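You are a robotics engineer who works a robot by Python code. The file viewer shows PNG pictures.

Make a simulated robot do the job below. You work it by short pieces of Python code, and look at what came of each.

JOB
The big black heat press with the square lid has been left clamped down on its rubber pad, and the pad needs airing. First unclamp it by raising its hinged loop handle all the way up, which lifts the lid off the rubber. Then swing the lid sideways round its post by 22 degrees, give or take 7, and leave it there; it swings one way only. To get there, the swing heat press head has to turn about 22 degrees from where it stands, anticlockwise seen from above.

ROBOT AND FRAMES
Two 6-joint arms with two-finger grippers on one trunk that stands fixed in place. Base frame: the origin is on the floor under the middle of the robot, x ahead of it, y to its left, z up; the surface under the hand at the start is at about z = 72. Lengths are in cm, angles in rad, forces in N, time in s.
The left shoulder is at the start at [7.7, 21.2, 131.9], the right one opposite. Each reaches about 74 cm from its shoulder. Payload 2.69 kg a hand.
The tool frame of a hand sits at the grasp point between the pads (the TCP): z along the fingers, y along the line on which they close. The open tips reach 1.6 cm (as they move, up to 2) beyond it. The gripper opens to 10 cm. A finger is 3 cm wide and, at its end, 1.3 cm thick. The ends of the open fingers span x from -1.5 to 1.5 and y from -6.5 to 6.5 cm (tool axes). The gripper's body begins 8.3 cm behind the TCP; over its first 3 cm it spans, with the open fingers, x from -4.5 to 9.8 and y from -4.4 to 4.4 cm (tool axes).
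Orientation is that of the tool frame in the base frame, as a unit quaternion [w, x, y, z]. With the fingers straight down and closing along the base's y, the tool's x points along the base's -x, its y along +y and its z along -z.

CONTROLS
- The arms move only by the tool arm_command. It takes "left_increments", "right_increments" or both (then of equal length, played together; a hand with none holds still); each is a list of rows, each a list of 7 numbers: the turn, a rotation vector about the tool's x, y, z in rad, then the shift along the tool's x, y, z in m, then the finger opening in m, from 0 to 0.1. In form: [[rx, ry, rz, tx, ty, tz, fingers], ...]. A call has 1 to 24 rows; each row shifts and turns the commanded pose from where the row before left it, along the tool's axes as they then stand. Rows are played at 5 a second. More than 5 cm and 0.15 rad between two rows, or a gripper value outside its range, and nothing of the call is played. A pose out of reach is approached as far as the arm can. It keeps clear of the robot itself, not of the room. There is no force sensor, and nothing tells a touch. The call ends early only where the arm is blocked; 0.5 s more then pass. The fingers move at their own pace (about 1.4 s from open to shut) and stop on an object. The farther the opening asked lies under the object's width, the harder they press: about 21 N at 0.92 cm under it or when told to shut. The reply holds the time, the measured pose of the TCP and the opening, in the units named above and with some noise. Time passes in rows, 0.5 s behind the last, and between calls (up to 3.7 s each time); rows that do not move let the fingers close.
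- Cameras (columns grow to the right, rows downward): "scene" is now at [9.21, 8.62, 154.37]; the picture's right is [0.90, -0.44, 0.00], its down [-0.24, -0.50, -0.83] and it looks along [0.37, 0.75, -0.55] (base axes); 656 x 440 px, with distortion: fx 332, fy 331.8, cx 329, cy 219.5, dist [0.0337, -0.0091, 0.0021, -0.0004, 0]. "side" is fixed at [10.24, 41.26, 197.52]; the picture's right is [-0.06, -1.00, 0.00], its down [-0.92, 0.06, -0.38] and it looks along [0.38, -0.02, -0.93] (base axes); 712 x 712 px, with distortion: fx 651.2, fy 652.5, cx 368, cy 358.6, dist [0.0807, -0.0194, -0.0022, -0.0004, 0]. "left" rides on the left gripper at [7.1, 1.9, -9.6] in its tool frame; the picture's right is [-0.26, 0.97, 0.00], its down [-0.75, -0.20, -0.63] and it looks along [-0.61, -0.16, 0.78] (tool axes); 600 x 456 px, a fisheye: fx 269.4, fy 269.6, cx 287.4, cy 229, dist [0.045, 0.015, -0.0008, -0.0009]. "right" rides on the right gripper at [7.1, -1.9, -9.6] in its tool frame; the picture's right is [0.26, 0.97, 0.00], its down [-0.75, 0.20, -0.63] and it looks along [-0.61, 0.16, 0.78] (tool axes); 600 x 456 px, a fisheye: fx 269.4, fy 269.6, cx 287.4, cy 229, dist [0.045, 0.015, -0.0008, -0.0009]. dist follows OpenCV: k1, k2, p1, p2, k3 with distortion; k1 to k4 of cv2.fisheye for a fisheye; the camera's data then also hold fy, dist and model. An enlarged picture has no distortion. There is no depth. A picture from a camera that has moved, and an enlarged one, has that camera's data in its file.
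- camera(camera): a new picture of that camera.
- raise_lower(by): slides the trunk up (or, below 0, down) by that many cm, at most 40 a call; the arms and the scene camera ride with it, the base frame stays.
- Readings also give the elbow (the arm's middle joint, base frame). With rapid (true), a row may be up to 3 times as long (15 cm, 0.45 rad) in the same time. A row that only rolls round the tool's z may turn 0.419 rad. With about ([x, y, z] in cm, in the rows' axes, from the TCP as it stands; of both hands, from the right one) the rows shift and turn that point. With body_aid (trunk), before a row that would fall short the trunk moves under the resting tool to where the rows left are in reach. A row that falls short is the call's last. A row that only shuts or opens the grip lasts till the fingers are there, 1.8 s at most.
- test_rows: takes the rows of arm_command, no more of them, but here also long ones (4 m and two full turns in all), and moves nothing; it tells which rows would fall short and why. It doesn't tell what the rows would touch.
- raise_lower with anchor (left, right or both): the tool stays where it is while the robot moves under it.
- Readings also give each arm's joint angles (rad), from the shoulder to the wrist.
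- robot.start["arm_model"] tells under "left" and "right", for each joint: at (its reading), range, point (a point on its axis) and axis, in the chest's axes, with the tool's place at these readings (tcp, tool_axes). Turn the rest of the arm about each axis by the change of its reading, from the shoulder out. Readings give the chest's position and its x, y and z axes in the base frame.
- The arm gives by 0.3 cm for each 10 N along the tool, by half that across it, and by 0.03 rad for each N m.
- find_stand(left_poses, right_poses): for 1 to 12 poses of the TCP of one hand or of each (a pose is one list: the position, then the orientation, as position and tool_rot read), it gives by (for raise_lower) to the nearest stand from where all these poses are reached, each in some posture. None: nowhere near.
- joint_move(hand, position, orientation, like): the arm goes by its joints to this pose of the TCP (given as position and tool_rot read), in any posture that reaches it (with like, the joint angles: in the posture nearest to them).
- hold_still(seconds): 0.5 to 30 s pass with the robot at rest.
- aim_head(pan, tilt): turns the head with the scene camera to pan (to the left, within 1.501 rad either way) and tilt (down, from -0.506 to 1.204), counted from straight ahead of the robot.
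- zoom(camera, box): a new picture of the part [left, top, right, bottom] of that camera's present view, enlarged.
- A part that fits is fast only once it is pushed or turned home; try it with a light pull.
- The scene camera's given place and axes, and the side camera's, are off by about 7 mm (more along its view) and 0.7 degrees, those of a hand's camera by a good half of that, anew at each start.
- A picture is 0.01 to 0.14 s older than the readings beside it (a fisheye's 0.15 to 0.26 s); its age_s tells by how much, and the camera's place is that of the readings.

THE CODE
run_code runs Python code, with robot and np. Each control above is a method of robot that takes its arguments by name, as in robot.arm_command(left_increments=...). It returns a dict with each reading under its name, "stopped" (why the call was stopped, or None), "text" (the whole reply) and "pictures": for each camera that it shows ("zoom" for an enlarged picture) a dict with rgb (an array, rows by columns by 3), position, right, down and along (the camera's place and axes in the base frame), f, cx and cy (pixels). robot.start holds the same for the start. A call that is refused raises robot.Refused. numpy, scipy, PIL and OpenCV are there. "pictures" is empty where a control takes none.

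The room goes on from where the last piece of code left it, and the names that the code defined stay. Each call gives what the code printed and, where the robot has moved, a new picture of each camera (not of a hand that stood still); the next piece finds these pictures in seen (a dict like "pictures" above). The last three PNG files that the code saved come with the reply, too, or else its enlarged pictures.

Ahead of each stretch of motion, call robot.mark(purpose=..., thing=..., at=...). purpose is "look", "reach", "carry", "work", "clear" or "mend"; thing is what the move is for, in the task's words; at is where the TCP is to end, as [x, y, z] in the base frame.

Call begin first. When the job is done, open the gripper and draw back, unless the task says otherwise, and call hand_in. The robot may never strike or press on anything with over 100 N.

Request:
begin()

```text
The code runs in /workdir/runs/start0.
t: 0.0
left_position: [24.83, 28.9, 132.86]
left_tool_rot: [-0.001, 0.0, 1.0, 0.001]
left_grip_width: 10.02
left_joint angles: [0.405, 2.262, 0.0, 2.066, -0.775, 1.614, -2.648]
left_elbow: [5.76, 43.34, 150.43]
right_position: [52.46, 4.36, 129.52]
right_tool_rot: [0.0, 0.0, 1.0, 0.001]
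right_grip_width: 9.98
right_joint angles: [1.923, 0.03, 0.0, 0.155, -2.728, 1.955, -2.704]
right_elbow: [33.71, -9.34, 143.48]
trunk travel left (down, up): [-87.5, 6.5]
chest position: [0.07, 0.01, 131.63]
chest axes: [[1.0, 0.0004, -0.0001], [-0.0004, 1.0, -0.0002], [0.0001, 0.0002, 1.0]]
head pan, tilt: [1.117, 0.585]
at 0 s; pictures: scene, right, left, side
```

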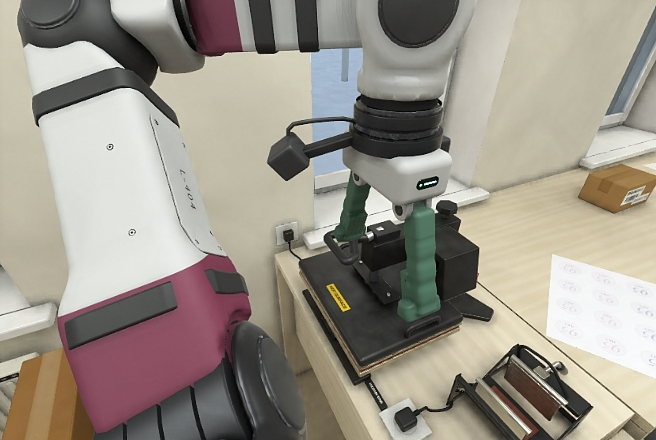

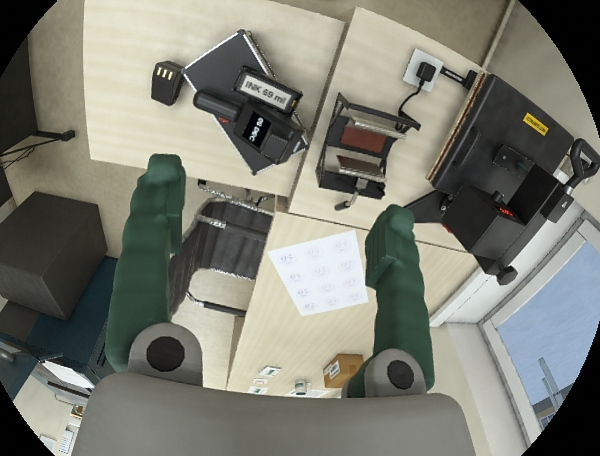

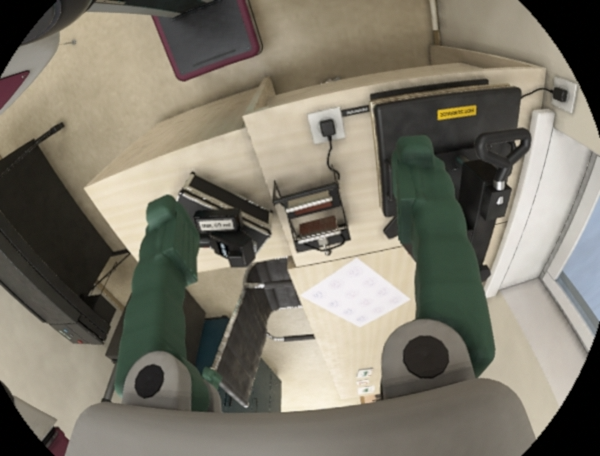

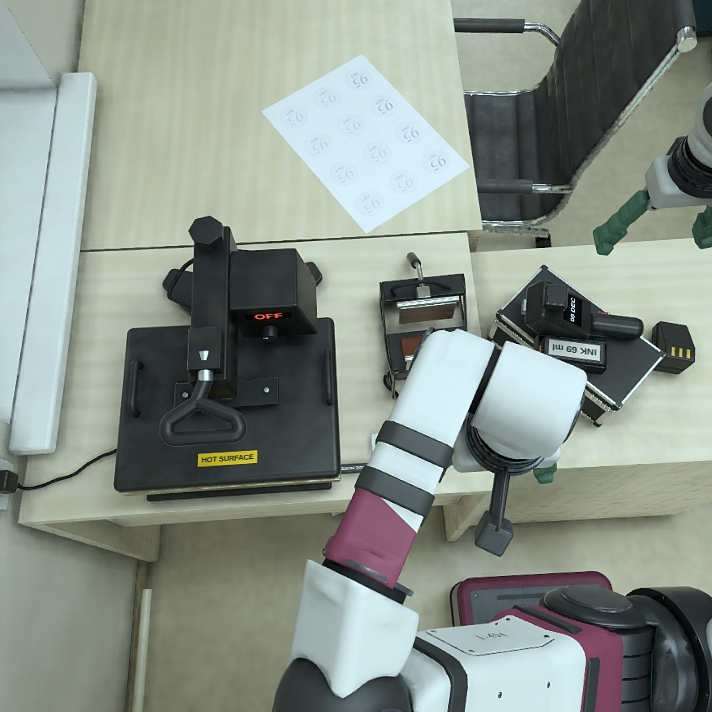

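```python
import json
from PIL import Image
print(robot.start.keys())
print(json.dumps(robot.start['arm_model'],default=lambda o:o.tolist()))
for k,v in robot.start['pictures'].items():
    print(k,{a:b for a,b in v.items() if a!='rgb'})
Z={}
Z['s1']=robot.zoom(camera='side',box=[80,190,380,520])['pictures']['zoom']
Z['r1']=robot.zoom(camera='right',box=[400,60,600,300])['pictures']['zoom']
Z['sc1']=robot.zoom(camera='scene',box=[280,180,500,400])['pictures']['zoom']
for k,v in Z.items():
    print(k,v['rgb'].shape,{a:b for a,b in v.items() if a!='rgb'})
```

```text
dict_keys(['stopped', 'text', 't', 'left_position', 'left_tool_rot', 'left_grip_width', 'left_joint angles', 'left_elbow', 'right_position', 'right_tool_rot', 'right_grip_width', 'right_joint angles', 'right_elbow', 'trunk travel left (down, up)', 'chest position', 'chest axes', 'head pan, tilt', 'pictures', 'arm_model'])
{"left": {"at": [0.40579, 2.26195, 0.0, 2.06595, -0.77458, 1.61373, -2.64784], "range": [[-1.15192, 2.96706], [-0.40143, 2.56563], [0.0, 0.0], [0.03491, 2.51327], [-2.86234, 2.86234], [-2.00713, 2.00713], [-3.00197, 3.00197]], "point": [[6.98, 14.78, 0.01], [7.73, 21.16, 0.16], [6.43, 27.88, 5.4], [5.93, 43.26, 18.69], [13.39, 41.43, 20.98], [24.78, 28.85, 21.66], [24.78, 28.85, 16.16]], "axis": [[0.0, -0.9553, -0.2957], [0.9187, -0.1167, 0.3772], [0.0, 0.0, 0.0], [0.365, 0.6154, -0.6986], [-0.8799, 0.4732, -0.043], [0.4736, 0.8808, 0.0002], [-0.0001, -0.0002, 1.0]], "slides": [false, false, false, false, false, false, false], "tcp": [24.78, 28.85, 1.16], "tool_axes": [[-1.0, -0.0004, -0.0001], [-0.0004, 1.0, 0.0002], [0.0001, 0.0002, -1.0]]}, "right": {"at": [1.92353, 0.02915, 0.0, 0.15621, -2.72725, 1.95547, -2.70404], "range": [[-1.15192, 2.96706], [-0.40143, 2.56563], [0.0, 0.0], [0.03491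, 2.51327], [-2.86234, 2.86234], [-2.00713, 2.00713], [-3.00197, 3.00197]], "point": [[6.98, -14.82, 0.0], [8.76, -20.49, 2.44], [16.56, -17.44, 4.51], [33.82, -9.55, 11.79], [41.47, -7.19, 12.28], [52.49, 4.25, 18.3], [52.49, 4.25, 12.8]], "axis": [[0.0, -0.9554, 0.2954], [0.3456, -0.2772, -0.8965], [0.0, 0.0, 0.0], [0.2511, -0.8932, 0.373], [0.8394, 0.3928, 0.3757], [-0.4239, 0.9057, 0.0001], [0.0003, 0.0003, -1.0]], "slides": [false, false, false, false, false, false, false], "tcp": [52.5, 4.25, -2.2], "tool_axes": [[-1.0, -0.0002, -0.0003], [-0.0002, 1.0, 0.0003], [0.0003, 0.0003, -1.0]]}}
scene {'position': array([  9.21,   8.62, 154.37]), 'right': array([ 0.8987, -0.4386,  0.    ]), 'down': array([-0.2422, -0.4963, -0.8337]), 'along': array([ 0.3656,  0.7492, -0.5522]), 'f': 332.0, 'cx': 329.0, 'cy': 219.5, 'fy': 331.8, 'dist': array([ 0.0337, -0.0091,  0.0021, -0.0004,  0.    ]), 'model': 'radial', 'age_s': 0.043}
right {'position': array([ 45.47,   2.41, 139.02]), 'right': array([-2.588e-01,  9.659e-01, -1.000e-04]), 'down': array([0.751 , 0.2013, 0.6288]), 'along': array([ 0.6074,  0.1627, -0.7775]), 'f': 269.4, 'cx': 287.4, 'cy': 229.0, 'fy': 269.6, 'dist': array([ 0.045 ,  0.015 , -0.0008, -0.0009]), 'model': 'fisheye', 'age_s': 0.166}
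left {'position': array([ 17.76,  30.76, 142.41]), 'right': array([ 0.2584,  0.9661, -0.0017]), 'down': array([ 0.7497, -0.1994,  0.6311]), 'along': array([ 0.6093, -0.1644, -0.7757]), 'f': 269.4, 'cx': 287.4, 'cy': 229.0, 'fy': 269.6, 'dist': array([ 0.045 ,  0.015 , -0.0008, -0.0009]), 'model': 'fisheye', 'age_s': 0.252}
side {'position': array([ 10.24,  41.26, 197.52]), 'right': array([-0.0613, -0.9981,  0.    ]), 'down': array([-0.9247,  0.0567, -0.3765]), 'along': array([ 0.3758, -0.0231, -0.9264]), 'f': 651.2, 'cx': 368.0, 'cy': 358.6, 'fy': 652.5, 'dist': array([ 0.0807, -0.0194, -0.0022, -0.0004,  0.    ]), 'model': 'radial', 'age_s': 0.026}
s1 (712, 712, 3) {'position': array([ 10.24,  41.26, 197.52]), 'right': array([-0.0613, -0.9981,  0.    ]), 'down': array([-0.9247,  0.0567, -0.3765]), 'along': array([ 0.3758, -0.0231, -0.9264]), 'f': 1415.1, 'cx': 651.1, 'cy': 363.0, 'age_s': 0.026}
r1 (600, 600, 3) {'position': array([ 45.47,   2.41, 139.02]), 'right': array([-2.588e-01,  9.659e-01, -1.000e-04]), 'down': array([0.751 , 0.2013, 0.6288]), 'along': array([ 0.6074,  0.1627, -0.7775]), 'f': 231.9, 'cx': 102.5, 'cy': 497.1, 'age_s': 0.166}
sc1 (444, 656, 3) {'position': array([  9.21,   8.62, 154.37]), 'right': array([ 0.8987, -0.4386,  0.    ]), 'down': array([-0.2422, -0.4963, -0.8337]), 'along': array([ 0.3656,  0.7492, -0.5522]), 'f': 676.5, 'cx': 204.8, 'cy': 80.5, 'age_s': 0.043}
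at 0 s; pictures: 002_zoom.png, 003_zoom.png, 004_zoom.png
```

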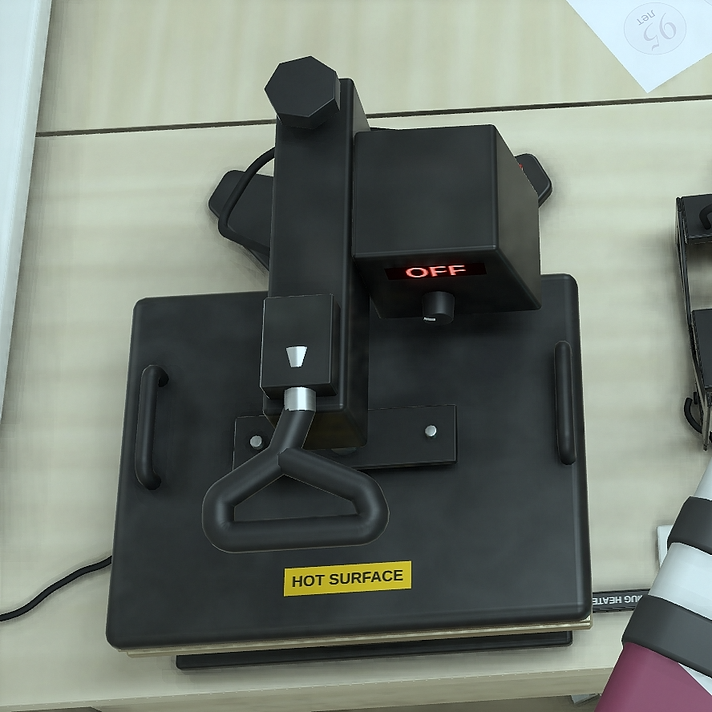

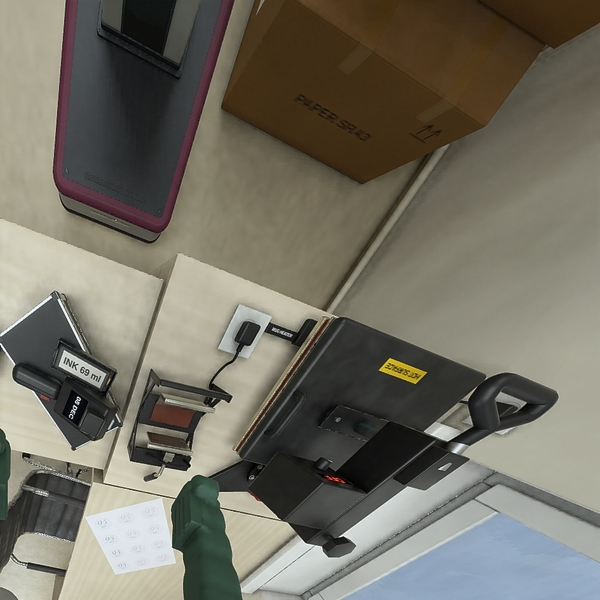

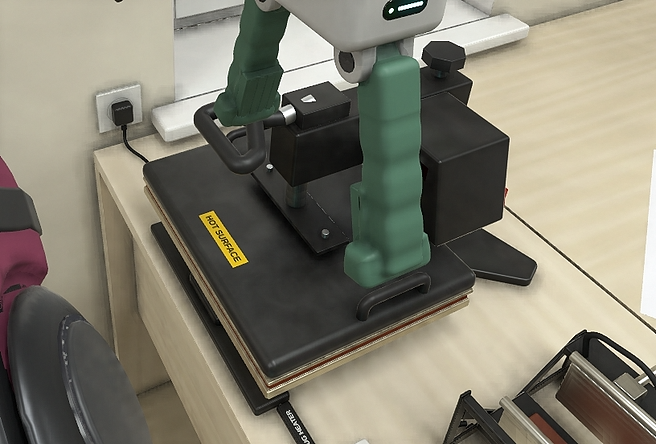

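```python
Z['s2']=robot.zoom(camera='side',box=[140,310,280,450])['pictures']['zoom']
Z['l2']=robot.zoom(camera='left',box=[430,100,560,280])['pictures']['zoom']
Z['sc2']=robot.zoom(camera='scene',box=[315,200,425,290])['pictures']['zoom']
for k in ['s2','l2','sc2']:
    v=Z[k];print(k,v['rgb'].shape,{a:b for a,b in v.items() if a!='rgb'})
```

```text
s2 (712, 712, 3) {'position': array([ 10.24,  41.26, 197.52]), 'right': array([-0.0613, -0.9981,  0.    ]), 'down': array([-0.9247,  0.0567, -0.3765]), 'along': array([ 0.3758, -0.0231, -0.9264]), 'f': 3325.7, 'cx': 1156.5, 'cy': 246.8, 'age_s': 0.026}
l2 (600, 600, 3) {'position': array([ 17.76,  30.76, 142.41]), 'right': array([ 0.2584,  0.9661, -0.0017]), 'down': array([ 0.7497, -0.1994,  0.6311]), 'along': array([ 0.6093, -0.1644, -0.7757]), 'f': 589.6, 'cx': -336.1, 'cy': 439.6, 'age_s': 0.252}
sc2 (444, 656, 3) {'position': array([  9.21,   8.62, 154.37]), 'right': array([ 0.8987, -0.4386,  0.    ]), 'down': array([-0.2422, -0.4963, -0.8337]), 'along': array([ 0.3656,  0.7492, -0.5522]), 'f': 1640.2, 'cx': 125.9, 'cy': 96.2, 'age_s': 0.043}
at 0 s; pictures: 005_zoom.png, 006_zoom.png, 007_zoom.png
```

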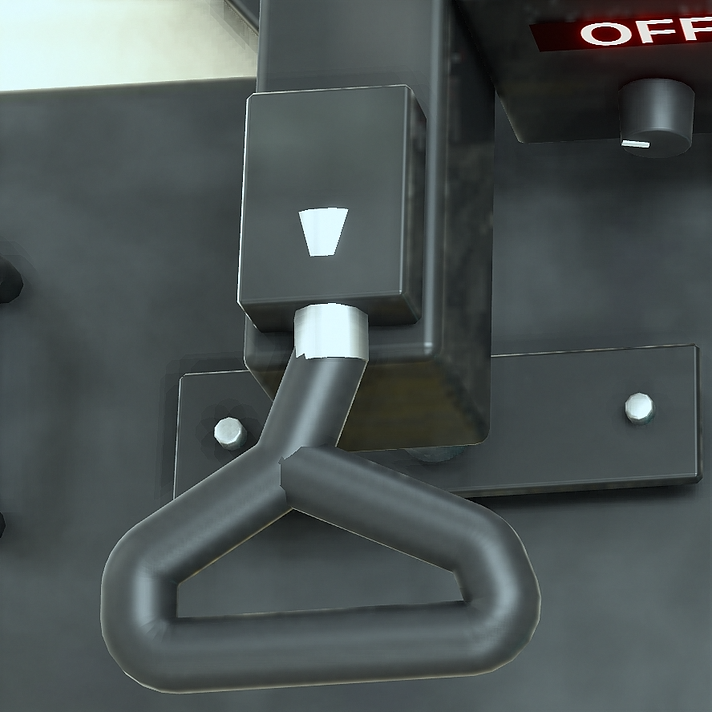

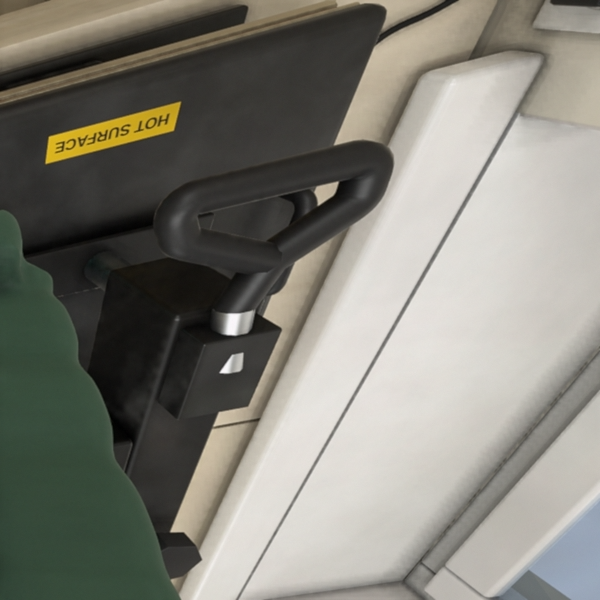

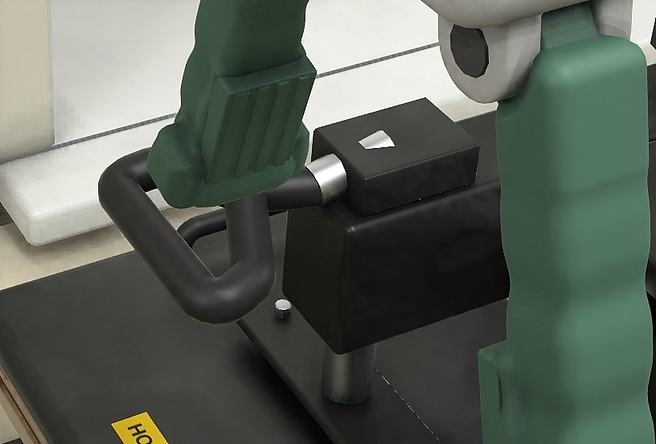

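```python
Z['r2']=robot.zoom(camera='right',box=[520,130,600,230])['pictures']['zoom']
Z['r3']=robot.zoom(camera='right',box=[450,160,580,295])['pictures']['zoom']
Z['l3']=robot.zoom(camera='left',box=[360,60,540,300])['pictures']['zoom']
for k in ['r2','r3','l3']:
    v=Z[k];print(k,v['rgb'].shape,{a:b for a,b in v.items() if a!='rgb'})
```

```text
r2 (600, 600, 3) {'position': array([ 45.47,   2.41, 139.02]), 'right': array([-2.588e-01,  9.659e-01, -1.000e-04]), 'down': array([0.751 , 0.2013, 0.6288]), 'along': array([ 0.6074,  0.1627, -0.7775]), 'f': 279.0, 'cx': 1.5, 'cy': 598.2, 'age_s': 0.166}
r3 (600, 600, 3) {'position': array([ 45.47,   2.41, 139.02]), 'right': array([-2.588e-01,  9.659e-01, -1.000e-04]), 'down': array([0.751 , 0.2013, 0.6288]), 'along': array([ 0.6074,  0.1627, -0.7775]), 'f': 591.9, 'cx': -399.3, 'cy': 305.2, 'age_s': 0.166}
l3 (600, 600, 3) {'position': array([ 17.76,  30.76, 142.41]), 'right': array([ 0.2584,  0.9661, -0.0017]), 'down': array([ 0.7497, -0.1994,  0.6311]), 'along': array([ 0.6093, -0.1644, -0.7757]), 'f': 445.2, 'cx': -90.4, 'cy': 438.8, 'age_s': 0.252}
at 0 s; pictures: 008_zoom.png, 009_zoom.png, 010_zoom.png
```

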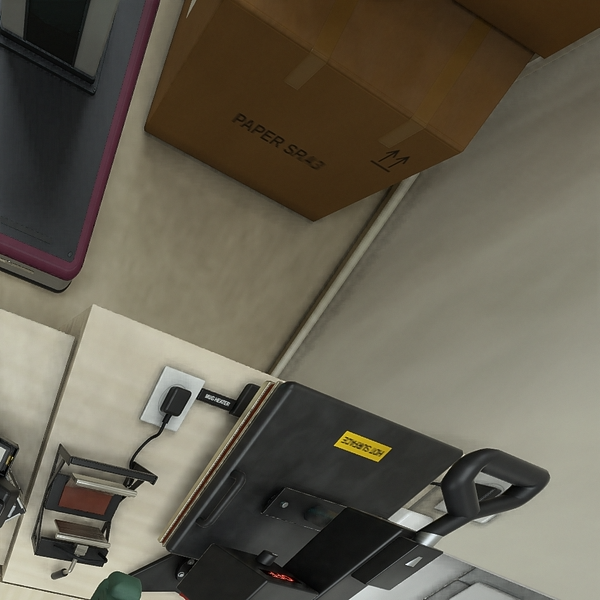

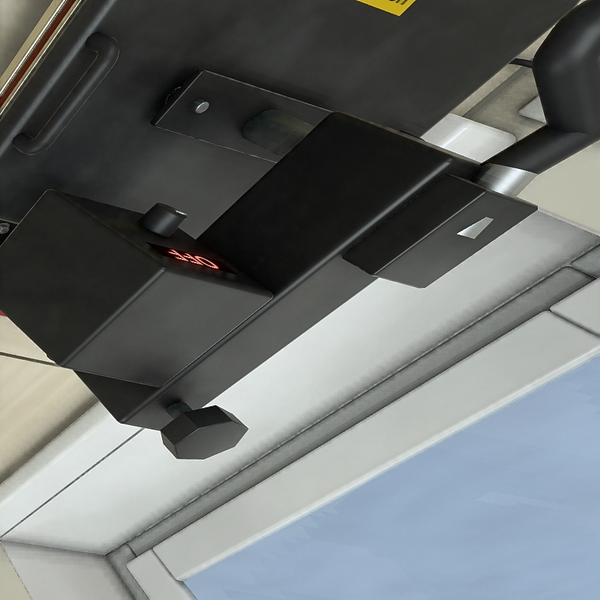

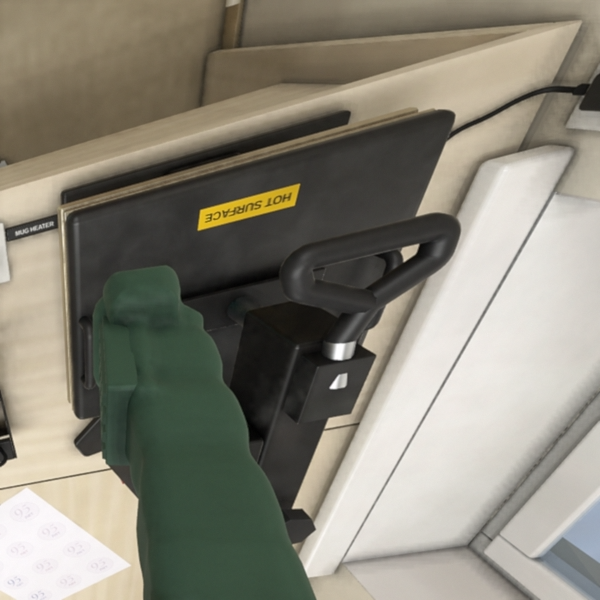

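```python
import cv2
from scipy.spatial.transform import Rotation as Rot
from scipy.optimize import least_squares
np.set_printoptions(precision=2,suppress=True,linewidth=150)
def camR(c):
    R=np.array([c['right'],c['down'],c['along']],float)
    u,s,vt=np.linalg.svd(R);return u@vt
def ray(c,uv):
    u,v=uv
    if 'dist' in c:
        K=np.array([[c['f'],0,c['cx']],[0,c['fy'],c['cy']],[0,0,1]])
        p=np.array([[[u,v]]],float)
        q=(cv2.fisheye.undistortPoints(p,K,np.array(c['dist'])) if c['model']=='fisheye' else cv2.undistortPoints(p,K,np.array(c['dist'])))[0,0]
    else: q=[(u-c['cx'])/c['f'],(v-c['cy'])/c['f']]
    d=camR(c).T@np.array([q[0],q[1],1]);return np.array(c['position'],float),d/np.linalg.norm(d)
def proj(c,P):
    P=np.atleast_2d(P).astype(float);q=(P-c['position'])@camR(c).T
    if 'dist' in c:
        K=np.array([[c['f'],0,c['cx']],[0,c['fy'],c['cy']],[0,0,1]])
        if c['model']=='fisheye':
            r=np.hypot(q[:,0],q[:,1]);th=np.arctan2(r,q[:,2]);k=c['dist']
            td=th*(1+k[0]*th**2+k[1]*th**4+k[2]*th**6+k[3]*th**8)
            return np.c_[c['cx']+c['f']*td*q[:,0]/r,c['cy']+c['fy']*td*q[:,1]/r]
        return cv2.projectPoints(q,np.zeros(3),np.zeros(3),K,np.array(c['dist']))[0][:,0]
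    return np.c_[c['cx']+c['f']*q[:,0]/q[:,2],c['cy']+c['f']*q[:,1]/q[:,2]]
def tri(obs):
    A=np.zeros((3,3));b=np.zeros(3);rs=[ray(Z[k],uv) for k,uv in obs.items()]
    for o,d in rs:
        M=np.eye(3)-np.outer(d,d);A+=M;b+=M@o
    P=np.linalg.solve(A,b)
    return P,np.array([np.linalg.norm(np.cross(P-o,d)) for o,d in rs])
def onz(c,uv,z):
    o,d=ray(c,uv);return o+d*(z-o[2])/d[2]
OBS={
'blkBL':dict(s2=(248,94),sc2=(427,97),l2=(248,405),r3=(423,289)),
'blkBR':dict(s2=(408,85),sc2=(479,146),l2=(179,419),r3=(372,275)),
'blkFL':dict(s2=(239,303),sc2=(314,130),l2=(281,329),r3=(538,207)),
'blkFR':dict(s2=(402,292),sc2=(364,178),l2=(204,345),r3=(481,195)),
'trap':dict(s2=(323,232),sc2=(376,140),l2=(232,363),r3=(475,229)),
'stBL':dict(s1=(284,569),sc1=(213,211),l2=(174,130),r2=(379,462)),
'stBR':dict(s1=(411,561),sc1=(248,262),l2=(45,164),r2=(335,446)),
'stFR':dict(s1=(411,589),sc1=(233,267),l2=(49,137),r2=(346,431)),
'stFL':dict(s1=(283,597),sc1=(199,217),l2=(181,102),r2=(392,448)),
'boltR':dict(s2=(639,407),sc1=(325,232),r3=(202,106)),
'boltL':dict(s2=(228,431),sc2=(283,305)),
'knob':dict(s1=(301,87),sc1=(444,50),r3=(211,438)),
'boxFR':dict(s1=(497,249),r3=(165,268),sc1=(446,166)),
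'boxBR':dict(s1=(495,126),r3=(60,365),sc1=(509,137)),
}
for k,o in OBS.items(): print(k,*tri(o))
```

```text
blkBL [ 54.87  66.54 105.67] [0.66 0.83 0.44 0.64]
blkBR [ 54.87  61.74 105.64] [0.67 0.7  0.48 0.65]
blkFL [ 48.02  66.54 105.64] [0.65 0.77 0.38 0.68]
blkFR [ 48.17  61.85 105.6 ] [0.77 0.77 0.37 0.7 ]
trap [ 50.18  64.1  105.8 ] [0.73 0.84 0.34 0.67]
stBL [39.84 69.21 86.85] [0.7  0.7  0.39 0.61]
stBR [39.87 59.1  86.91] [0.71 0.6  0.3  0.53]
stFR [37.71 59.17 86.7 ] [0.79 0.79 0.35 0.65]
stFL [37.66 69.24 86.68] [0.73 0.67 0.44 0.62]
boltR [49.83 56.85 89.6 ] [0.63 0.78 0.52]
boltL [48.86 70.05 91.63] [0.43 0.43]
knob [ 71.26  63.79 107.28] [0.49 0.94 0.64]
boxFR [ 59.12  49.55 103.29] [0.78 0.23 0.72]
boxBR [ 69.56  49.68 103.39] [0.62 0.49 0.77]
at 0 s; pictures: none, as the robot has not moved
```

```python
def camof(k):
    return {'sc':'scene'}.get(k[:2]) or {'s':'side','l':'left','r':'right'}[k[0]]
OBS['lidFL']=dict(s1=(108,645),l3=(453,113),sc1=(144,167))
del OBS['lidFL']
OBS['plug']=dict(sc1=(123,110))
del OBS['plug']
for k,v in robot.start['pictures'].items(): Z[{'scene':'sc0','side':'s0','left':'l0','right':'r0'}[k]]=v
OBS['papA']=dict(s0=(366,233),l0=(357,257),r0=(356,229),sc0=(546,335))
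OBS['papB']=dict(s0=(262,111),l0=(410,298),r0=(368,303),sc0=(552,254))
OBS['papC']=dict(s0=(363,55),l0=(360,327),r0=(301,316))
OBS['papD']=dict(s0=(470,167),l0=(303,294),r0=(268,251))
def corr(c,x):
    c=dict(c);R=Rot.from_rotvec(x[:3]).as_matrix()
    c['position']=np.array(c['position'])+x[3:]
    for a in('right','down','along'):c[a]=R@np.array(c[a])
    return c
def bundle(OBS):
    cams=['scene','side','left','right'];names=list(OBS)
    P0=np.array([tri(OBS[n])[0] for n in names])
    def res(x):
        r=[]
        for i,c in enumerate(cams):
            s=1 if i<2 else .55
            r+=list(x[6*i:6*i+3]/(np.radians(.45)*s))+list(x[6*i+3:6*i+6]/(.5*s))
        for j,n in enumerate(names):
            for k,uv in OBS[n].items():
                i=cams.index(camof(k));o,d=ray(corr(Z[k],x[6*i:6*i+6]),uv)
                v=x[24+3*j:27+3*j]-o
                r+=list(np.cross(v/np.linalg.norm(v),d)/(0.003 if k in('l0','r0','sc0') else 0.0015))
        return np.array(r)
    s=least_squares(res,np.r_[np.zeros(24),P0.ravel()],loss='soft_l1')
    return {c:s.x[6*i:6*i+6] for i,c in enumerate(cams)},{n:s.x[24+3*j:27+3*j] for j,n in enumerate(names)},s
CC,PT,s=bundle(OBS)
for c in CC: print(c,np.degrees(CC[c][:3]),CC[c][3:])
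ZR=dict(Z)
for k in ZR: Z[k]=corr(ZR[k],CC[camof(k)])
for k,o in OBS.items(): print(k,*tri(o))
```

```text
scene [-0.18  0.1   0.26] [ 0.15  0.22 -0.76]
side [ 0.21 -0.15  0.08] [0.25 0.22 0.28]
left [-0.07 -0.03 -0.05] [-0.01 -0.05 -0.19]
right [0.21 0.07 0.03] [-0.1  -0.08  0.31]
blkBL [ 55.09  67.07 105.28] [0.01 0.07 0.06 0.02]
blkBR [ 55.08  62.23 105.26] [0.06 0.08 0.1  0.03]
blkFL [ 48.17  67.02 105.28] [0.02 0.02 0.06 0.06]
blkFR [ 48.32  62.29 105.25] [0.11 0.13 0.   0.14]
trap [ 50.34  64.58 105.45] [0.07 0.07 0.04 0.05]
stBL [39.92 69.65 86.45] [0.05 0.04 0.03 0.04]
stBR [39.94 59.45 86.56] [0.04 0.09 0.1  0.12]
stFR [37.77 59.51 86.37] [0.04 0.13 0.03 0.08]
stFL [37.73 69.67 86.29] [0.03 0.1  0.08 0.06]
boltR [50.   57.49 89.08] [0.05 0.06 0.08]
boltL [50.03 71.68 89.08] [0. 0.]
knob [ 71.71  64.65 106.77] [0.11 0.07 0.17]
boxFR [ 59.42  50.23 102.78] [0.3  0.24 0.49]
boxBR [ 70.08  50.47 102.74] [0.04 0.04 0.04]
papA [91.13 37.44 73.65] [0.23 0.13 0.2  0.12]
papB [127.25  60.51  73.  ] [0.03 0.4  0.48 0.17]
papC [142.73  35.09  73.72] [0.23 0.17 0.13]
papD [108.11  12.66  72.92] [0.36 0.41 0.06]
at 0 s; pictures: none, as the robot has not moved
```

```python
def linedist(o,d,a,b):
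    n=np.cross(d,b);n/=np.linalg.norm(n);return abs((a-o)@n)
E=[('s2',(190,617)),('s2',(460,601)),('s2',(175,693)),('s2',(460,676)),('l2',(200,180)),('l2',(345,143)),('l2',(210,212)),('l2',(335,182)),('sc2',(105,205)),('sc2',(180,305)),('sc2',(148,195)),('sc2',(208,270))]
def rb(x):
    a=np.array([x[0],64.6,x[1]]);b=np.array([x[2],1,x[3]])
    return [linedist(*ray(Z[k],uv),a,b)-x[4] for k,uv in E]
s=least_squares(rb,[37,111,0,0,1.1]);print(s.x,s.fun)
for n,o in dict(collar=dict(s2=(331,332),l2=(232,321),sc2=(326,178),r3=(503,180)),
   junc=dict(s2=(296,472),l2=(266,262)),
   cL=dict(s2=(150,645),l2=(370,162),sc2=(122,183)),cR=dict(s2=(492,630),l2=(181,210),sc2=(213,297))).items(): print(n,*tri(o))
Z['s3']=corr(robot.zoom(camera='side',box=[150,200,340,340])['pictures']['zoom'],CC['side'])
Z['sc3']=corr(robot.zoom(camera='scene',box=[410,185,510,335])['pictures']['zoom'],CC['scene'])
Z['sc4']=corr(robot.zoom(camera='scene',box=[330,295,480,395])['pictures']['zoom'],CC['scene'])
```

```text
[ 36.13 109.34   0.12  -0.22   1.2 ] [-0.21  0.22 -0.1  -0.6   0.75  0.95 -0.92 -0.87  1.05  1.09 -0.71 -0.64]
collar [ 47.47  64.52 104.14] [0.07 0.08 0.05 0.1 ]
junc [ 43.23  65.42 104.07] [0.07 0.07]
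cL [ 38.33  69.72 103.33] [0.02 0.18 0.16]
cR [ 38.33  59.62 103.36] [0.17 0.15 0.05]
at 0 s; pictures: 011_zoom.png, 012_zoom.png, 013_zoom.png
```

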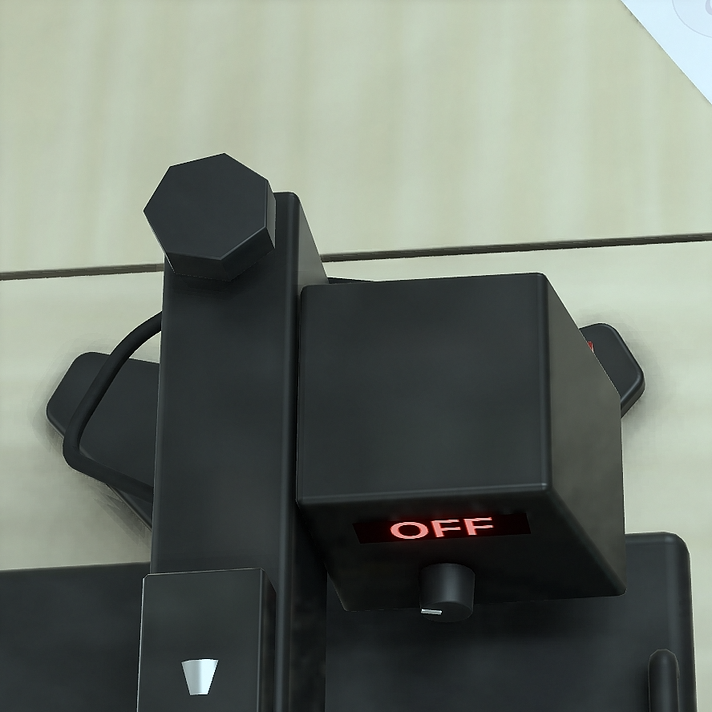

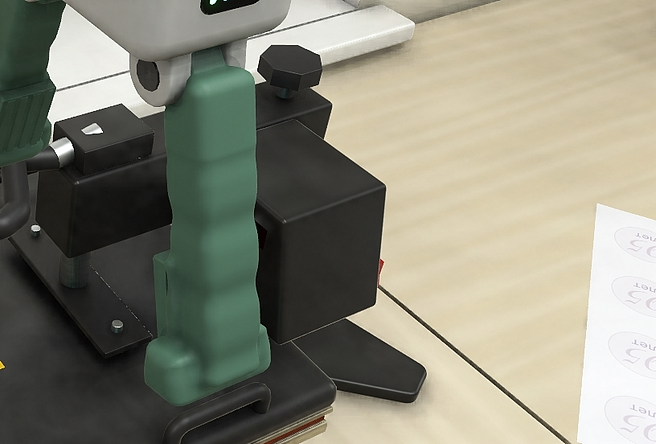

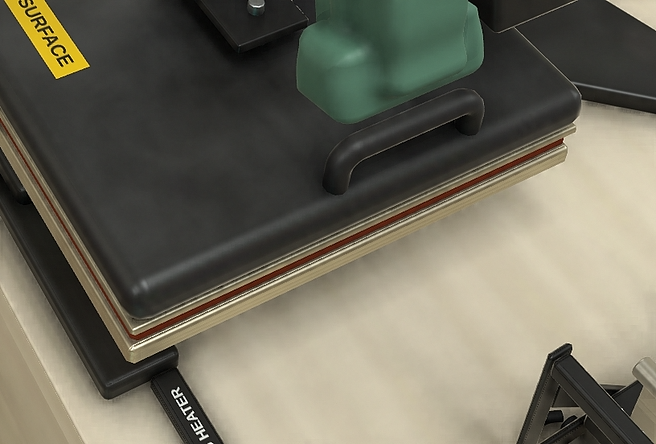

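```python
s=least_squares(rb,[38.2,103.3,0,0,1.1]);print('bar',s.x,s.fun)
for uv in [(299,210),(348,208),(310,256),(335,255)]: print('trap',onz(Z['s2'],uv,105.28))
for uv in [(294,325),(368,325),(331,303),(331,358)]: print('collar',onz(Z['s2'],uv,104.15))
for uv in [(101,600),(177,600),(462,590),(540,595),(290,510),(320,612),(320,685)]: print('loop',onz(Z['s2'],uv,103.4))
for uv in [(107,645),(590,618),(577,275),(136,299)]: print('lid',onz(Z['s1'],uv,86.0))
print('knobtop',[onz(Z['s3'],uv,106.8) for uv in [(143,211),(223,153),(265,226),(168,251)]])
print('beam end',tri(dict(s3=(297,194),sc3=(331,102),r3=(122,424))))
print('side handle',tri(dict(s1=(563,348),sc4=(467,97),r3=(22,143))),tri(dict(s1=(567,456),sc4=(342,155),r3=(108,42))))
print('sill',tri(dict(s0=(55,450),l2=(425,75),sc1=(166,130))))
AM=robot.start['arm_model']['left']
def fk(q,chest=np.array([0.07,0.01,131.63])):
    R=np.eye(3);t=np.zeros(3);pts=[]
    for i in range(7):
        p=np.array(AM['point'][i]);a=np.array(AM['axis'][i]);pts.append(R@p+t+chest)
        if np.linalg.norm(a)<.5: continue
        Ri=Rot.from_rotvec(a/np.linalg.norm(a)*(q[i]-AM['at'][i])).as_matrix()
        t=R@(p-Ri@p)+t;R=R@Ri
    return R@np.array(AM['tcp'])+t+chest,R@np.array(AM['tool_axes']).T,np.array(pts)
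idx=[0,1,3,4,5,6];rng=np.array(AM['range'])[idx]
def ik(P,R,q0,chest=np.array([0.07,0.01,131.63])):
    def f(x):
        q=np.zeros(7);q[idx]=x;p,r,_=fk(q,chest)
        return np.r_[p-P,20*Rot.from_matrix(r@R.T).as_rotvec()]
    s=least_squares(f,np.clip(np.array(q0)[idx],rng[:,0]+1e-3,rng[:,1]-1e-3),bounds=(rng[:,0],rng[:,1]))
    q=np.zeros(7);q[idx]=s.x;return q,np.linalg.norm(s.fun)
q0=np.array(robot.start['left_joint angles']);print(fk(q0))
```

```text
bar [ 38.05 103.07  -0.01   0.01   1.06] [ 0.05  0.04  0.02  0.03  0.01  0.11 -0.02 -0.07 -0.12 -0.05  0.02 -0.01]
trap [ 51.11  65.36 105.28]
trap [ 51.08  63.88 105.28]
trap [ 49.58  64.97 105.28]
trap [ 49.56  64.22 105.28]
collar [ 47.83  65.66 104.15]
collar [ 47.69  63.43 104.15]
collar [ 48.48  64.57 104.15]
collar [ 46.69  64.51 104.15]
loop [ 39.78  71.2  103.4 ]
loop [ 39.64  68.96 103.4 ]
loop [ 39.44  60.59 103.4 ]
loop [ 39.14  58.29 103.4 ]
loop [ 42.22  65.75 103.4 ]
loop [ 39.02  64.74 103.4 ]
loop [ 36.81  64.67 103.4 ]
lid [34.79 83.53 86.  ]
lid [34.62 45.32 86.  ]
lid [64.91 45.14 86.  ]
lid [64.96 83.58 86.  ]
knobtop [array([ 71.81,  67.45, 106.8 ]), array([ 74.58,  64.07, 106.8 ]), array([ 70.71,  62.14, 106.8 ]), array([ 69.71,  66.28, 106.8 ])]
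beam end (array([ 74.97,  61.66, 102.88]), array([0.06, 0.07, 0.1 ]))
side handle (array([57.33, 46.68, 87.57]), array([0.14, 0.65, 0.55])) (array([47.82, 46.47, 88.39]), array([0.33, 0.48, 0.3 ]))
sill (array([44.44, 97.45, 78.62]), array([0.18, 0.92, 0.75]))
(array([ 24.85,  28.87, 132.77]), array([[-1., -0., -0.],
       [-0.,  1.,  0.],
       [ 0.,  0., -1.]]), array([[  7.05,  14.79, 131.64],
       [  7.8 ,  21.17, 131.79],
       [  6.5 ,  27.89, 137.03],
       [  6.01,  43.27, 150.32],
       [ 13.47,  41.44, 152.61],
       [ 24.86,  28.86, 153.27],
       [ 24.86,  28.87, 147.77]]))
at 0 s; pictures: none, as the robot has not moved
```

```python
H=np.array([51.2,64.6,104.4]);B0=np.array([38.0,64.6,103.1]);POST=np.array([71.7,64.6,0])
Ry=lambda d:Rot.from_euler('y',d,degrees=True).as_matrix()
Rz=lambda d:Rot.from_euler('z',d,degrees=True).as_matrix()
def hand(psi,pitch,opt):
    z=np.array([np.cos(np.radians(psi)),np.sin(np.radians(psi)),0]);y=np.array([0,0,-1. if opt=='A' else 1.])
    return Ry(pitch)@np.c_[np.cross(y,z),y,z]
def pose(th,sw,psi,pitch,opt):
    P=H+Ry(th)@(B0-H);R=hand(psi,pitch,opt)
    return POST+Rz(sw)@(P-POST),Rz(sw)@R
for opt in 'AB':
  for psi in (35,45,55):
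    for p0,k in ((-6,.6),(-25,.8)):
        print(opt,psi,p0,k)
        best=None
        for seed in [q0,[.5,1.2,0,1.5,0,0,0],[1,1.2,0,1.2,1.5,-1,-1.5],[1,1.2,0,1.2,-1.5,1,1.5],[1,1.2,0,1.2,-1.5,1,-1.5]]:
            q=seed;out=[]
            for th,sw in ((0,0),(30,0),(60,0),(90,0),(90,22),(110,0),(110,22)):
                q,e=ik(*pose(th,sw,psi,p0+k*th,opt),q);out.append(np.r_[th,sw,q[idx],e])
            out=np.array(out);c=out[:,-1].sum()*10+np.abs(out[0,2:8]-q0[idx]).sum()
            if best is None or c<best[0]:best=(c,out)
        print(best[1])
```

```text
A 35 -6 0.6
[[  0.     0.    -0.25   0.92   0.99  -2.    -0.63  -1.51   0.  ]
 [ 30.     0.    -0.44   1.16   1.42  -1.02  -0.43  -2.46   0.  ]
 [ 60.     0.    -0.61   1.63   1.69  -0.11  -0.51  -3.     2.24]
 [ 90.     0.    -1.15   2.44   1.3    0.21  -0.16  -2.54   0.11]
 [ 90.    22.    -0.94   2.57   1.75   0.74  -0.61  -2.68   4.1 ]
 [110.     0.    -1.15   2.57   1.33   0.71  -0.19  -3.     3.88]
 [110.    22.    -0.99   2.57   1.6    0.86  -0.4   -2.91   8.14]]
A 35 -25 0.8
[[  0.     0.    -0.05   0.81   0.63  -2.22  -0.99  -1.15   0.  ]
 [ 30.     0.    -0.38   1.1    1.28  -1.49  -0.52  -1.93   0.  ]
 [ 60.     0.    -0.46   1.4    1.61  -0.32  -0.48  -3.     1.71]
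 [ 90.     0.    -1.15   2.43   1.29   0.14  -0.16  -2.46   0.16]
 [ 90.    22.    -0.94   2.57   1.75   0.72  -0.62  -2.65   4.  ]
 [110.     0.    -1.15   2.56   1.34   0.69  -0.2   -3.     4.52]
 [110.    22.    -0.98   2.57   1.6    0.91  -0.4   -2.99   8.62]]
A 45 -6 0.6
[[  0.     0.    -0.27   0.91   1.56   2.11   0.77   0.53   0.  ]
 [ 30.     0.    -0.36   1.37   1.78   2.84   0.89   0.11   0.  ]
 [ 60.     0.    -0.21   1.34   1.73   2.86   0.9   -0.23   6.09]
 [ 90.     0.     0.53   0.96   1.31   2.86   1.34  -1.23   8.32]
 [ 90.    22.     0.7    0.85   1.41   2.86   1.79  -1.23   1.95]
 [110.     0.     1.32   0.93   0.03   2.86   0.9   -1.7    4.22]
 [110.    22.     1.41   0.78   0.03   2.66   1.21  -1.29   1.74]]
A 45 -25 0.8
[[  0.     0.    -0.14   0.72   1.33   1.59   0.87   1.06   0.  ]
 [ 30.     0.    -0.34   1.22   1.77   2.53   0.9    0.35   0.  ]
 [ 60.     0.    -0.23   1.38   1.74   2.86   0.87  -0.1    4.47]
 [ 90.     0.     0.52   0.96   1.33   2.86   1.32  -1.2    8.29]
 [ 90.    22.     0.69   0.86   1.42   2.86   1.78  -1.21   1.92]
 [110.     0.     1.33   0.94   0.03   2.86   0.93  -1.74   3.77]
 [110.    22.     1.42   0.79   0.03   2.67   1.23  -1.34   1.26]]
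A 55 -6 0.6
[[  0.     0.    -0.13   0.75   1.52  -0.62  -0.96   3.     8.62]
 [ 30.     0.    -0.19   0.89   1.59  -0.58  -0.95   3.     1.61]
 [ 60.     0.    -0.     1.     1.67  -0.23  -1.14   2.51   0.  ]
 [ 90.     0.     0.43   0.88   1.38  -0.15  -1.31   1.93   0.  ]
 [ 90.    22.     0.74   0.56   1.12  -0.62  -1.64   2.08   0.  ]
 [110.     0.     0.74   0.76   0.96  -0.26  -1.26   1.68   0.  ]
 [110.    22.     1.09   0.55   0.4   -0.63  -1.41   2.08   0.  ]]
A 55 -25 0.8
[[  0.     0.    -0.11   0.73   1.42   1.86   0.98   0.82   0.  ]
 [ 30.     0.    -0.24   1.15   1.77   2.6    1.08   0.18   0.  ]
 [ 60.     0.    -0.02   1.2    1.72   2.86   1.17  -0.41   3.44]
 [ 90.     0.     0.52   0.98   1.34   2.86   1.37  -1.22   5.09]
 [ 90.    22.     0.71   0.82   1.39   2.75   1.81  -1.23   0.  ]
 [110.     0.     0.9    0.9    0.82   2.86   1.3   -1.62   2.9 ]
 [110.    22.     1.08   0.75   0.69   2.65   1.58  -1.39   0.  ]]
B 35 -6 0.6
[[  0.     0.    -0.25   0.92   0.99  -2.    -0.63   1.63   0.  ]
 [ 30.     0.    -0.44   1.16   1.42  -1.02  -0.43   0.69   0.  ]
 [ 60.     0.    -0.3    1.34   1.7    0.1   -0.7   -0.42   0.  ]
 [ 90.     0.     0.33   1.13   1.5    0.45  -1.22  -1.27   0.  ]
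 [ 90.    22.     0.62   0.72   1.47  -0.14  -1.69  -1.12   0.  ]
 [110.     0.     0.75   0.92   1.03   0.26  -1.34  -1.65   0.  ]
 [110.    22.     0.94   0.68   0.89  -0.17  -1.56  -1.29   0.  ]]
B 35 -25 0.8
[[  0.     0.    -0.05   0.81   0.63  -2.22  -0.99   1.99   0.  ]
 [ 30.     0.    -0.38   1.1    1.28  -1.49  -0.52   1.21   0.  ]
 [ 60.     0.    -0.32   1.29   1.65  -0.12  -0.6   -0.21   0.  ]
 [ 90.     0.     0.31   1.13   1.51   0.44  -1.2   -1.25   0.  ]
 [ 90.    22.     0.61   0.72   1.48  -0.15  -1.68  -1.11   0.  ]
 [110.     0.     0.81   0.9    0.97   0.23  -1.36  -1.71   0.  ]
 [110.    22.     0.99   0.68   0.8   -0.18  -1.56  -1.33   0.  ]]
B 45 -6 0.6
[[  0.     0.    -0.22   0.83   1.06  -1.66  -0.66   1.23   0.  ]
 [ 30.     0.    -0.34   1.02   1.53  -0.73  -0.66   0.23   0.  ]
 [ 60.     0.    -0.15   1.17   1.72  -0.03  -0.97  -0.55   0.  ]
 [ 90.     0.     0.38   1.     1.47   0.15  -1.29  -1.24   0.  ]
 [ 90.    22.     0.68   0.63   1.31  -0.4   -1.67  -1.12   0.  ]
 [110.     0.     0.74   0.84   1.03  -0.    -1.31  -1.56   0.  ]
 [110.    22.     0.99   0.61   0.7   -0.4   -1.5   -1.21   0.  ]]
B 45 -25 0.8
[[  0.     0.    -0.08   0.76   0.78  -1.95  -0.92   1.7    0.  ]
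 [ 30.     0.    -0.31   0.97   1.38  -1.14  -0.65   0.73   0.  ]
 [ 60.     0.    -0.17   1.14   1.68  -0.18  -0.87  -0.37   0.  ]
 [ 90.     0.     0.37   1.     1.48   0.14  -1.28  -1.22   0.  ]
 [ 90.    22.     0.67   0.63   1.32  -0.4   -1.66  -1.1    0.  ]
 [110.     0.     0.78   0.83   0.98  -0.02  -1.32  -1.61   0.  ]
 [110.    22.     1.04   0.61   0.61  -0.41  -1.49  -1.24   0.  ]]
B 55 -6 0.6
[[  0.     0.    -0.16   0.74   1.11  -1.4   -0.77   0.9    0.  ]
 [ 30.     0.    -0.22   0.9    1.54  -0.7   -0.87   0.03   0.  ]
 [ 60.     0.    -0.     1.     1.67  -0.23  -1.14  -0.63   0.  ]
 [ 90.     0.     0.43   0.88   1.38  -0.15  -1.31  -1.21   0.  ]
 [ 90.    22.     0.74   0.56   1.12  -0.62  -1.64  -1.06   0.  ]
 [110.     0.     0.74   0.76   0.96  -0.26  -1.26  -1.46   0.  ]
 [110.    22.     1.09   0.55   0.4   -0.63  -1.41  -1.06   0.  ]]
B 55 -25 0.8
[[  0.     0.    -0.06   0.7    0.88  -1.69  -0.93   1.43   0.  ]
 [ 30.     0.    -0.21   0.86   1.42  -0.97  -0.83   0.43   0.  ]
 [ 60.     0.    -0.03   0.98   1.64  -0.32  -1.06  -0.47   0.  ]
 [ 90.     0.     0.42   0.88   1.39  -0.15  -1.3   -1.19   0.  ]
 [ 90.    22.     0.73   0.56   1.13  -0.62  -1.63  -1.04   0.  ]
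 [110.     0.     0.77   0.75   0.92  -0.27  -1.27  -1.5    0.  ]
 [110.    22.     1.16   0.55   0.26  -0.64  -1.37  -1.07   0.  ]]
at 0 s; pictures: none, as the robot has not moved
```

```python
import itertools,time
t0=time.time();RES=[]
A_=np.array(AM['axis']);A_[idx]/=np.linalg.norm(A_[idx],axis=1)[:,None];P_=np.array(AM['point']);AT=np.array(AM['at'])
def rod(a,t):
    K=np.array([[0,-a[2],a[1]],[a[2],0,-a[0]],[-a[1],a[0],0]]);return np.eye(3)+np.sin(t)*K+(1-np.cos(t))*K@K
TA=np.array(AM['tool_axes']).T;u,_,vt=np.linalg.svd(TA);TA=u@vt
def fkJ(x,chest):
    R=np.eye(3);t=chest.copy();ps=[];ax=[]
    for j,i in enumerate(idx):
        ps.append(R@P_[i]+t);ax.append(R@A_[i]);Ri=rod(A_[i],x[j]-AT[i]);t=R@(P_[i]-Ri@P_[i])+t;R=R@Ri
    p=R@np.array(AM['tcp'])+t;ax=np.array(ax);ps=np.array(ps)
    return p,R@TA,np.r_[np.cross(ax,p-ps).T,20*ax.T],ps
CH=np.array([0.07,0.01,131.63])
def ik2(P,R,x,chest=CH):
    x=np.array(x,float)
    for it in range(40):
        p,r,J,_=fkJ(x,chest);e=np.r_[P-p,20*cv2.Rodrigues(R@r.T)[0].ravel()]
        if np.linalg.norm(e)<.02:break
        d=J.T@np.linalg.solve(J@J.T+.5*np.eye(6),e);x=np.clip(x+d*min(1,.5/np.abs(d).max()),rng[:,0]+.05,rng[:,1]-.05)
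    return x,np.linalg.norm(e)
x0=q0[idx]
for opt,psi,p0,pe,dz in itertools.product('AB',(15,30,45,60),(-6,15,30),(55,70),(0,-12,-24)):
    ch=CH+[0,0,dz];x,e=ik2(*pose(0,0,psi,p0,opt),[-.2,1,1.3,-1,-.7,.5 if opt=='B' else -2.5],ch)
    if e>.1: x,e=ik2(*pose(0,0,psi,p0,opt),[-.2,1,1.3,2,.7,.5 if opt=='A' else -2.5],ch)
    if e>.1: continue
    w=lambda a:(a+np.pi)%(2*np.pi)-np.pi
    for xs in (x,np.r_[x[:3],w(x[3]+np.pi),-x[4],w(x[5]+np.pi)]):
        xx=xs;tr=[];ok=True
        for th,sw in ((0,0),(20,0),(40,0),(60,0),(80,0),(100,0),(100,24)):
            xx,e=ik2(*pose(th,sw,psi,p0+(pe-p0)*th/100,opt),xx,ch);tr.append(xx)
            if e>.1: ok=False;break
        if ok:
            tr=np.array(tr);RES.append((np.abs(tr[0]-x0).sum()+np.abs(np.diff(tr,axis=0)).sum(),opt,psi,p0,pe,dz,tr))
RES.sort(key=lambda r:r[0]);print(time.time()-t0,len(RES))
for r in RES[:14]+[r for r in RES if r[5]==0][:14]: print(round(r[0],1),r[1:6],r[6][0],r[6][-1],'min|q6|',np.abs(r[6][:,4]).min().round(2))
```

```text
8.271806955337524 22
13.7 ('B', 60, 30, 55, 0) [-0.13  0.74  1.41 -0.67 -0.93 -0.35] [ 0.97  0.52  0.62 -0.73 -1.55 -0.99] min|q6| 0.93
14.3 ('B', 45, 30, 55, 0) [-0.28  0.89  1.5  -0.46 -0.68 -0.34] [ 0.86  0.6   1.   -0.42 -1.63 -1.16] min|q6| 0.68
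14.7 ('B', 60, 30, 55, -12) [-0.21  1.09  1.81 -0.27 -1.24 -0.45] [ 1.18  0.6   0.66 -0.73 -1.66 -1.22] min|q6| 1.24
14.9 ('B', 60, 30, 70, 0) [-0.13  0.74  1.41 -0.67 -0.93 -0.35] [ 1.24  0.52  0.09 -0.72 -1.44 -1.06] min|q6| 0.93
15.1 ('B', 60, 15, 55, 0) [-0.15  0.73  1.31 -0.93 -0.83  0.11] [ 0.97  0.52  0.62 -0.73 -1.55 -0.99] min|q6| 0.83
15.4 ('B', 30, 30, 55, 0) [-0.39  1.04  1.45 -0.33 -0.32 -0.27] [ 0.78  0.72  1.24 -0.05 -1.69 -1.21] min|q6| 0.32
15.4 ('B', 45, 30, 70, 0) [-0.28  0.89  1.5  -0.46 -0.68 -0.34] [ 1.06  0.6   0.65 -0.4  -1.64 -1.32] min|q6| 0.68
15.6 ('B', 60, 15, 55, -12) [-0.25  1.03  1.75 -0.48 -1.13 -0.13] [ 1.18  0.6   0.66 -0.73 -1.66 -1.22] min|q6| 1.13
16.4 ('B', 60, 15, 70, 0) [-0.15  0.73  1.31 -0.93 -0.83  0.11] [ 1.24  0.52  0.09 -0.72 -1.44 -1.06] min|q6| 0.83
16.4 ('B', 15, 30, 55, 0) [-0.4   1.13  1.24 -0.37  0.15 -0.13] [ 0.72  1.14  1.13 -2.55  1.5   1.78] min|q6| 0.15
16.6 ('B', 45, 15, 55, 0) [-0.29  0.87  1.31 -1.01 -0.53  0.37] [ 0.86  0.6   1.   -0.42 -1.63 -1.16] min|q6| 0.53
16.7 ('B', 30, 30, 70, 0) [-0.39  1.04  1.45 -0.33 -0.32 -0.27] [ 1.    0.71  0.87 -0.06 -1.74 -1.39] min|q6| 0.32
16.8 ('B', 60, -6, 55, -12) [-0.23  0.95  1.6  -0.81 -1.03  0.36] [ 1.18  0.6   0.66 -0.73 -1.66 -1.22] min|q6| 1.03
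17.5 ('B', 60, -6, 55, 0) [-0.12  0.7   1.12 -1.31 -0.84  0.78] [ 0.97  0.52  0.62 -0.73 -1.55 -0.99] min|q6| 0.84
13.7 ('B', 60, 30, 55, 0) [-0.13  0.74  1.41 -0.67 -0.93 -0.35] [ 0.97  0.52  0.62 -0.73 -1.55 -0.99] min|q6| 0.93
14.3 ('B', 45, 30, 55, 0) [-0.28  0.89  1.5  -0.46 -0.68 -0.34] [ 0.86  0.6   1.   -0.42 -1.63 -1.16] min|q6| 0.68
14.9 ('B', 60, 30, 70, 0) [-0.13  0.74  1.41 -0.67 -0.93 -0.35] [ 1.24  0.52  0.09 -0.72 -1.44 -1.06] min|q6| 0.93
15.1 ('B', 60, 15, 55, 0) [-0.15  0.73  1.31 -0.93 -0.83  0.11] [ 0.97  0.52  0.62 -0.73 -1.55 -0.99] min|q6| 0.83
15.4 ('B', 30, 30, 55, 0) [-0.39  1.04  1.45 -0.33 -0.32 -0.27] [ 0.78  0.72  1.24 -0.05 -1.69 -1.21] min|q6| 0.32
15.4 ('B', 45, 30, 70, 0) [-0.28  0.89  1.5  -0.46 -0.68 -0.34] [ 1.06  0.6   0.65 -0.4  -1.64 -1.32] min|q6| 0.68
16.4 ('B', 60, 15, 70, 0) [-0.15  0.73  1.31 -0.93 -0.83  0.11] [ 1.24  0.52  0.09 -0.72 -1.44 -1.06] min|q6| 0.83
16.4 ('B', 15, 30, 55, 0) [-0.4   1.13  1.24 -0.37  0.15 -0.13] [ 0.72  1.14  1.13 -2.55  1.5   1.78] min|q6| 0.15
16.6 ('B', 45, 15, 55, 0) [-0.29  0.87  1.31 -1.01 -0.53  0.37] [ 0.86  0.6   1.   -0.42 -1.63 -1.16] min|q6| 0.53
16.7 ('B', 30, 30, 70, 0) [-0.39  1.04  1.45 -0.33 -0.32 -0.27] [ 1.    0.71  0.87 -0.06 -1.74 -1.39] min|q6| 0.32
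17.5 ('B', 60, -6, 55, 0) [-0.12  0.7   1.12 -1.31 -0.84  0.78] [ 0.97  0.52  0.62 -0.73 -1.55 -0.99] min|q6| 0.84
17.6 ('B', 45, 15, 70, 0) [-0.29  0.87  1.31 -1.01 -0.53  0.37] [ 1.06  0.6   0.65 -0.4  -1.64 -1.32] min|q6| 0.53
18.7 ('B', 60, -6, 70, 0) [-0.12  0.7   1.12 -1.31 -0.84  0.78] [ 1.24  0.52  0.09 -0.72 -1.44 -1.06] min|q6| 0.84
20.1 ('B', 45, -6, 55, 0) [-0.22  0.83  1.06 -1.66 -0.66  1.23] [ 0.86  0.6   1.   -0.42 -1.63 -1.16] min|q6| 0.61
at 0 s; pictures: none, as the robot has not moved
```

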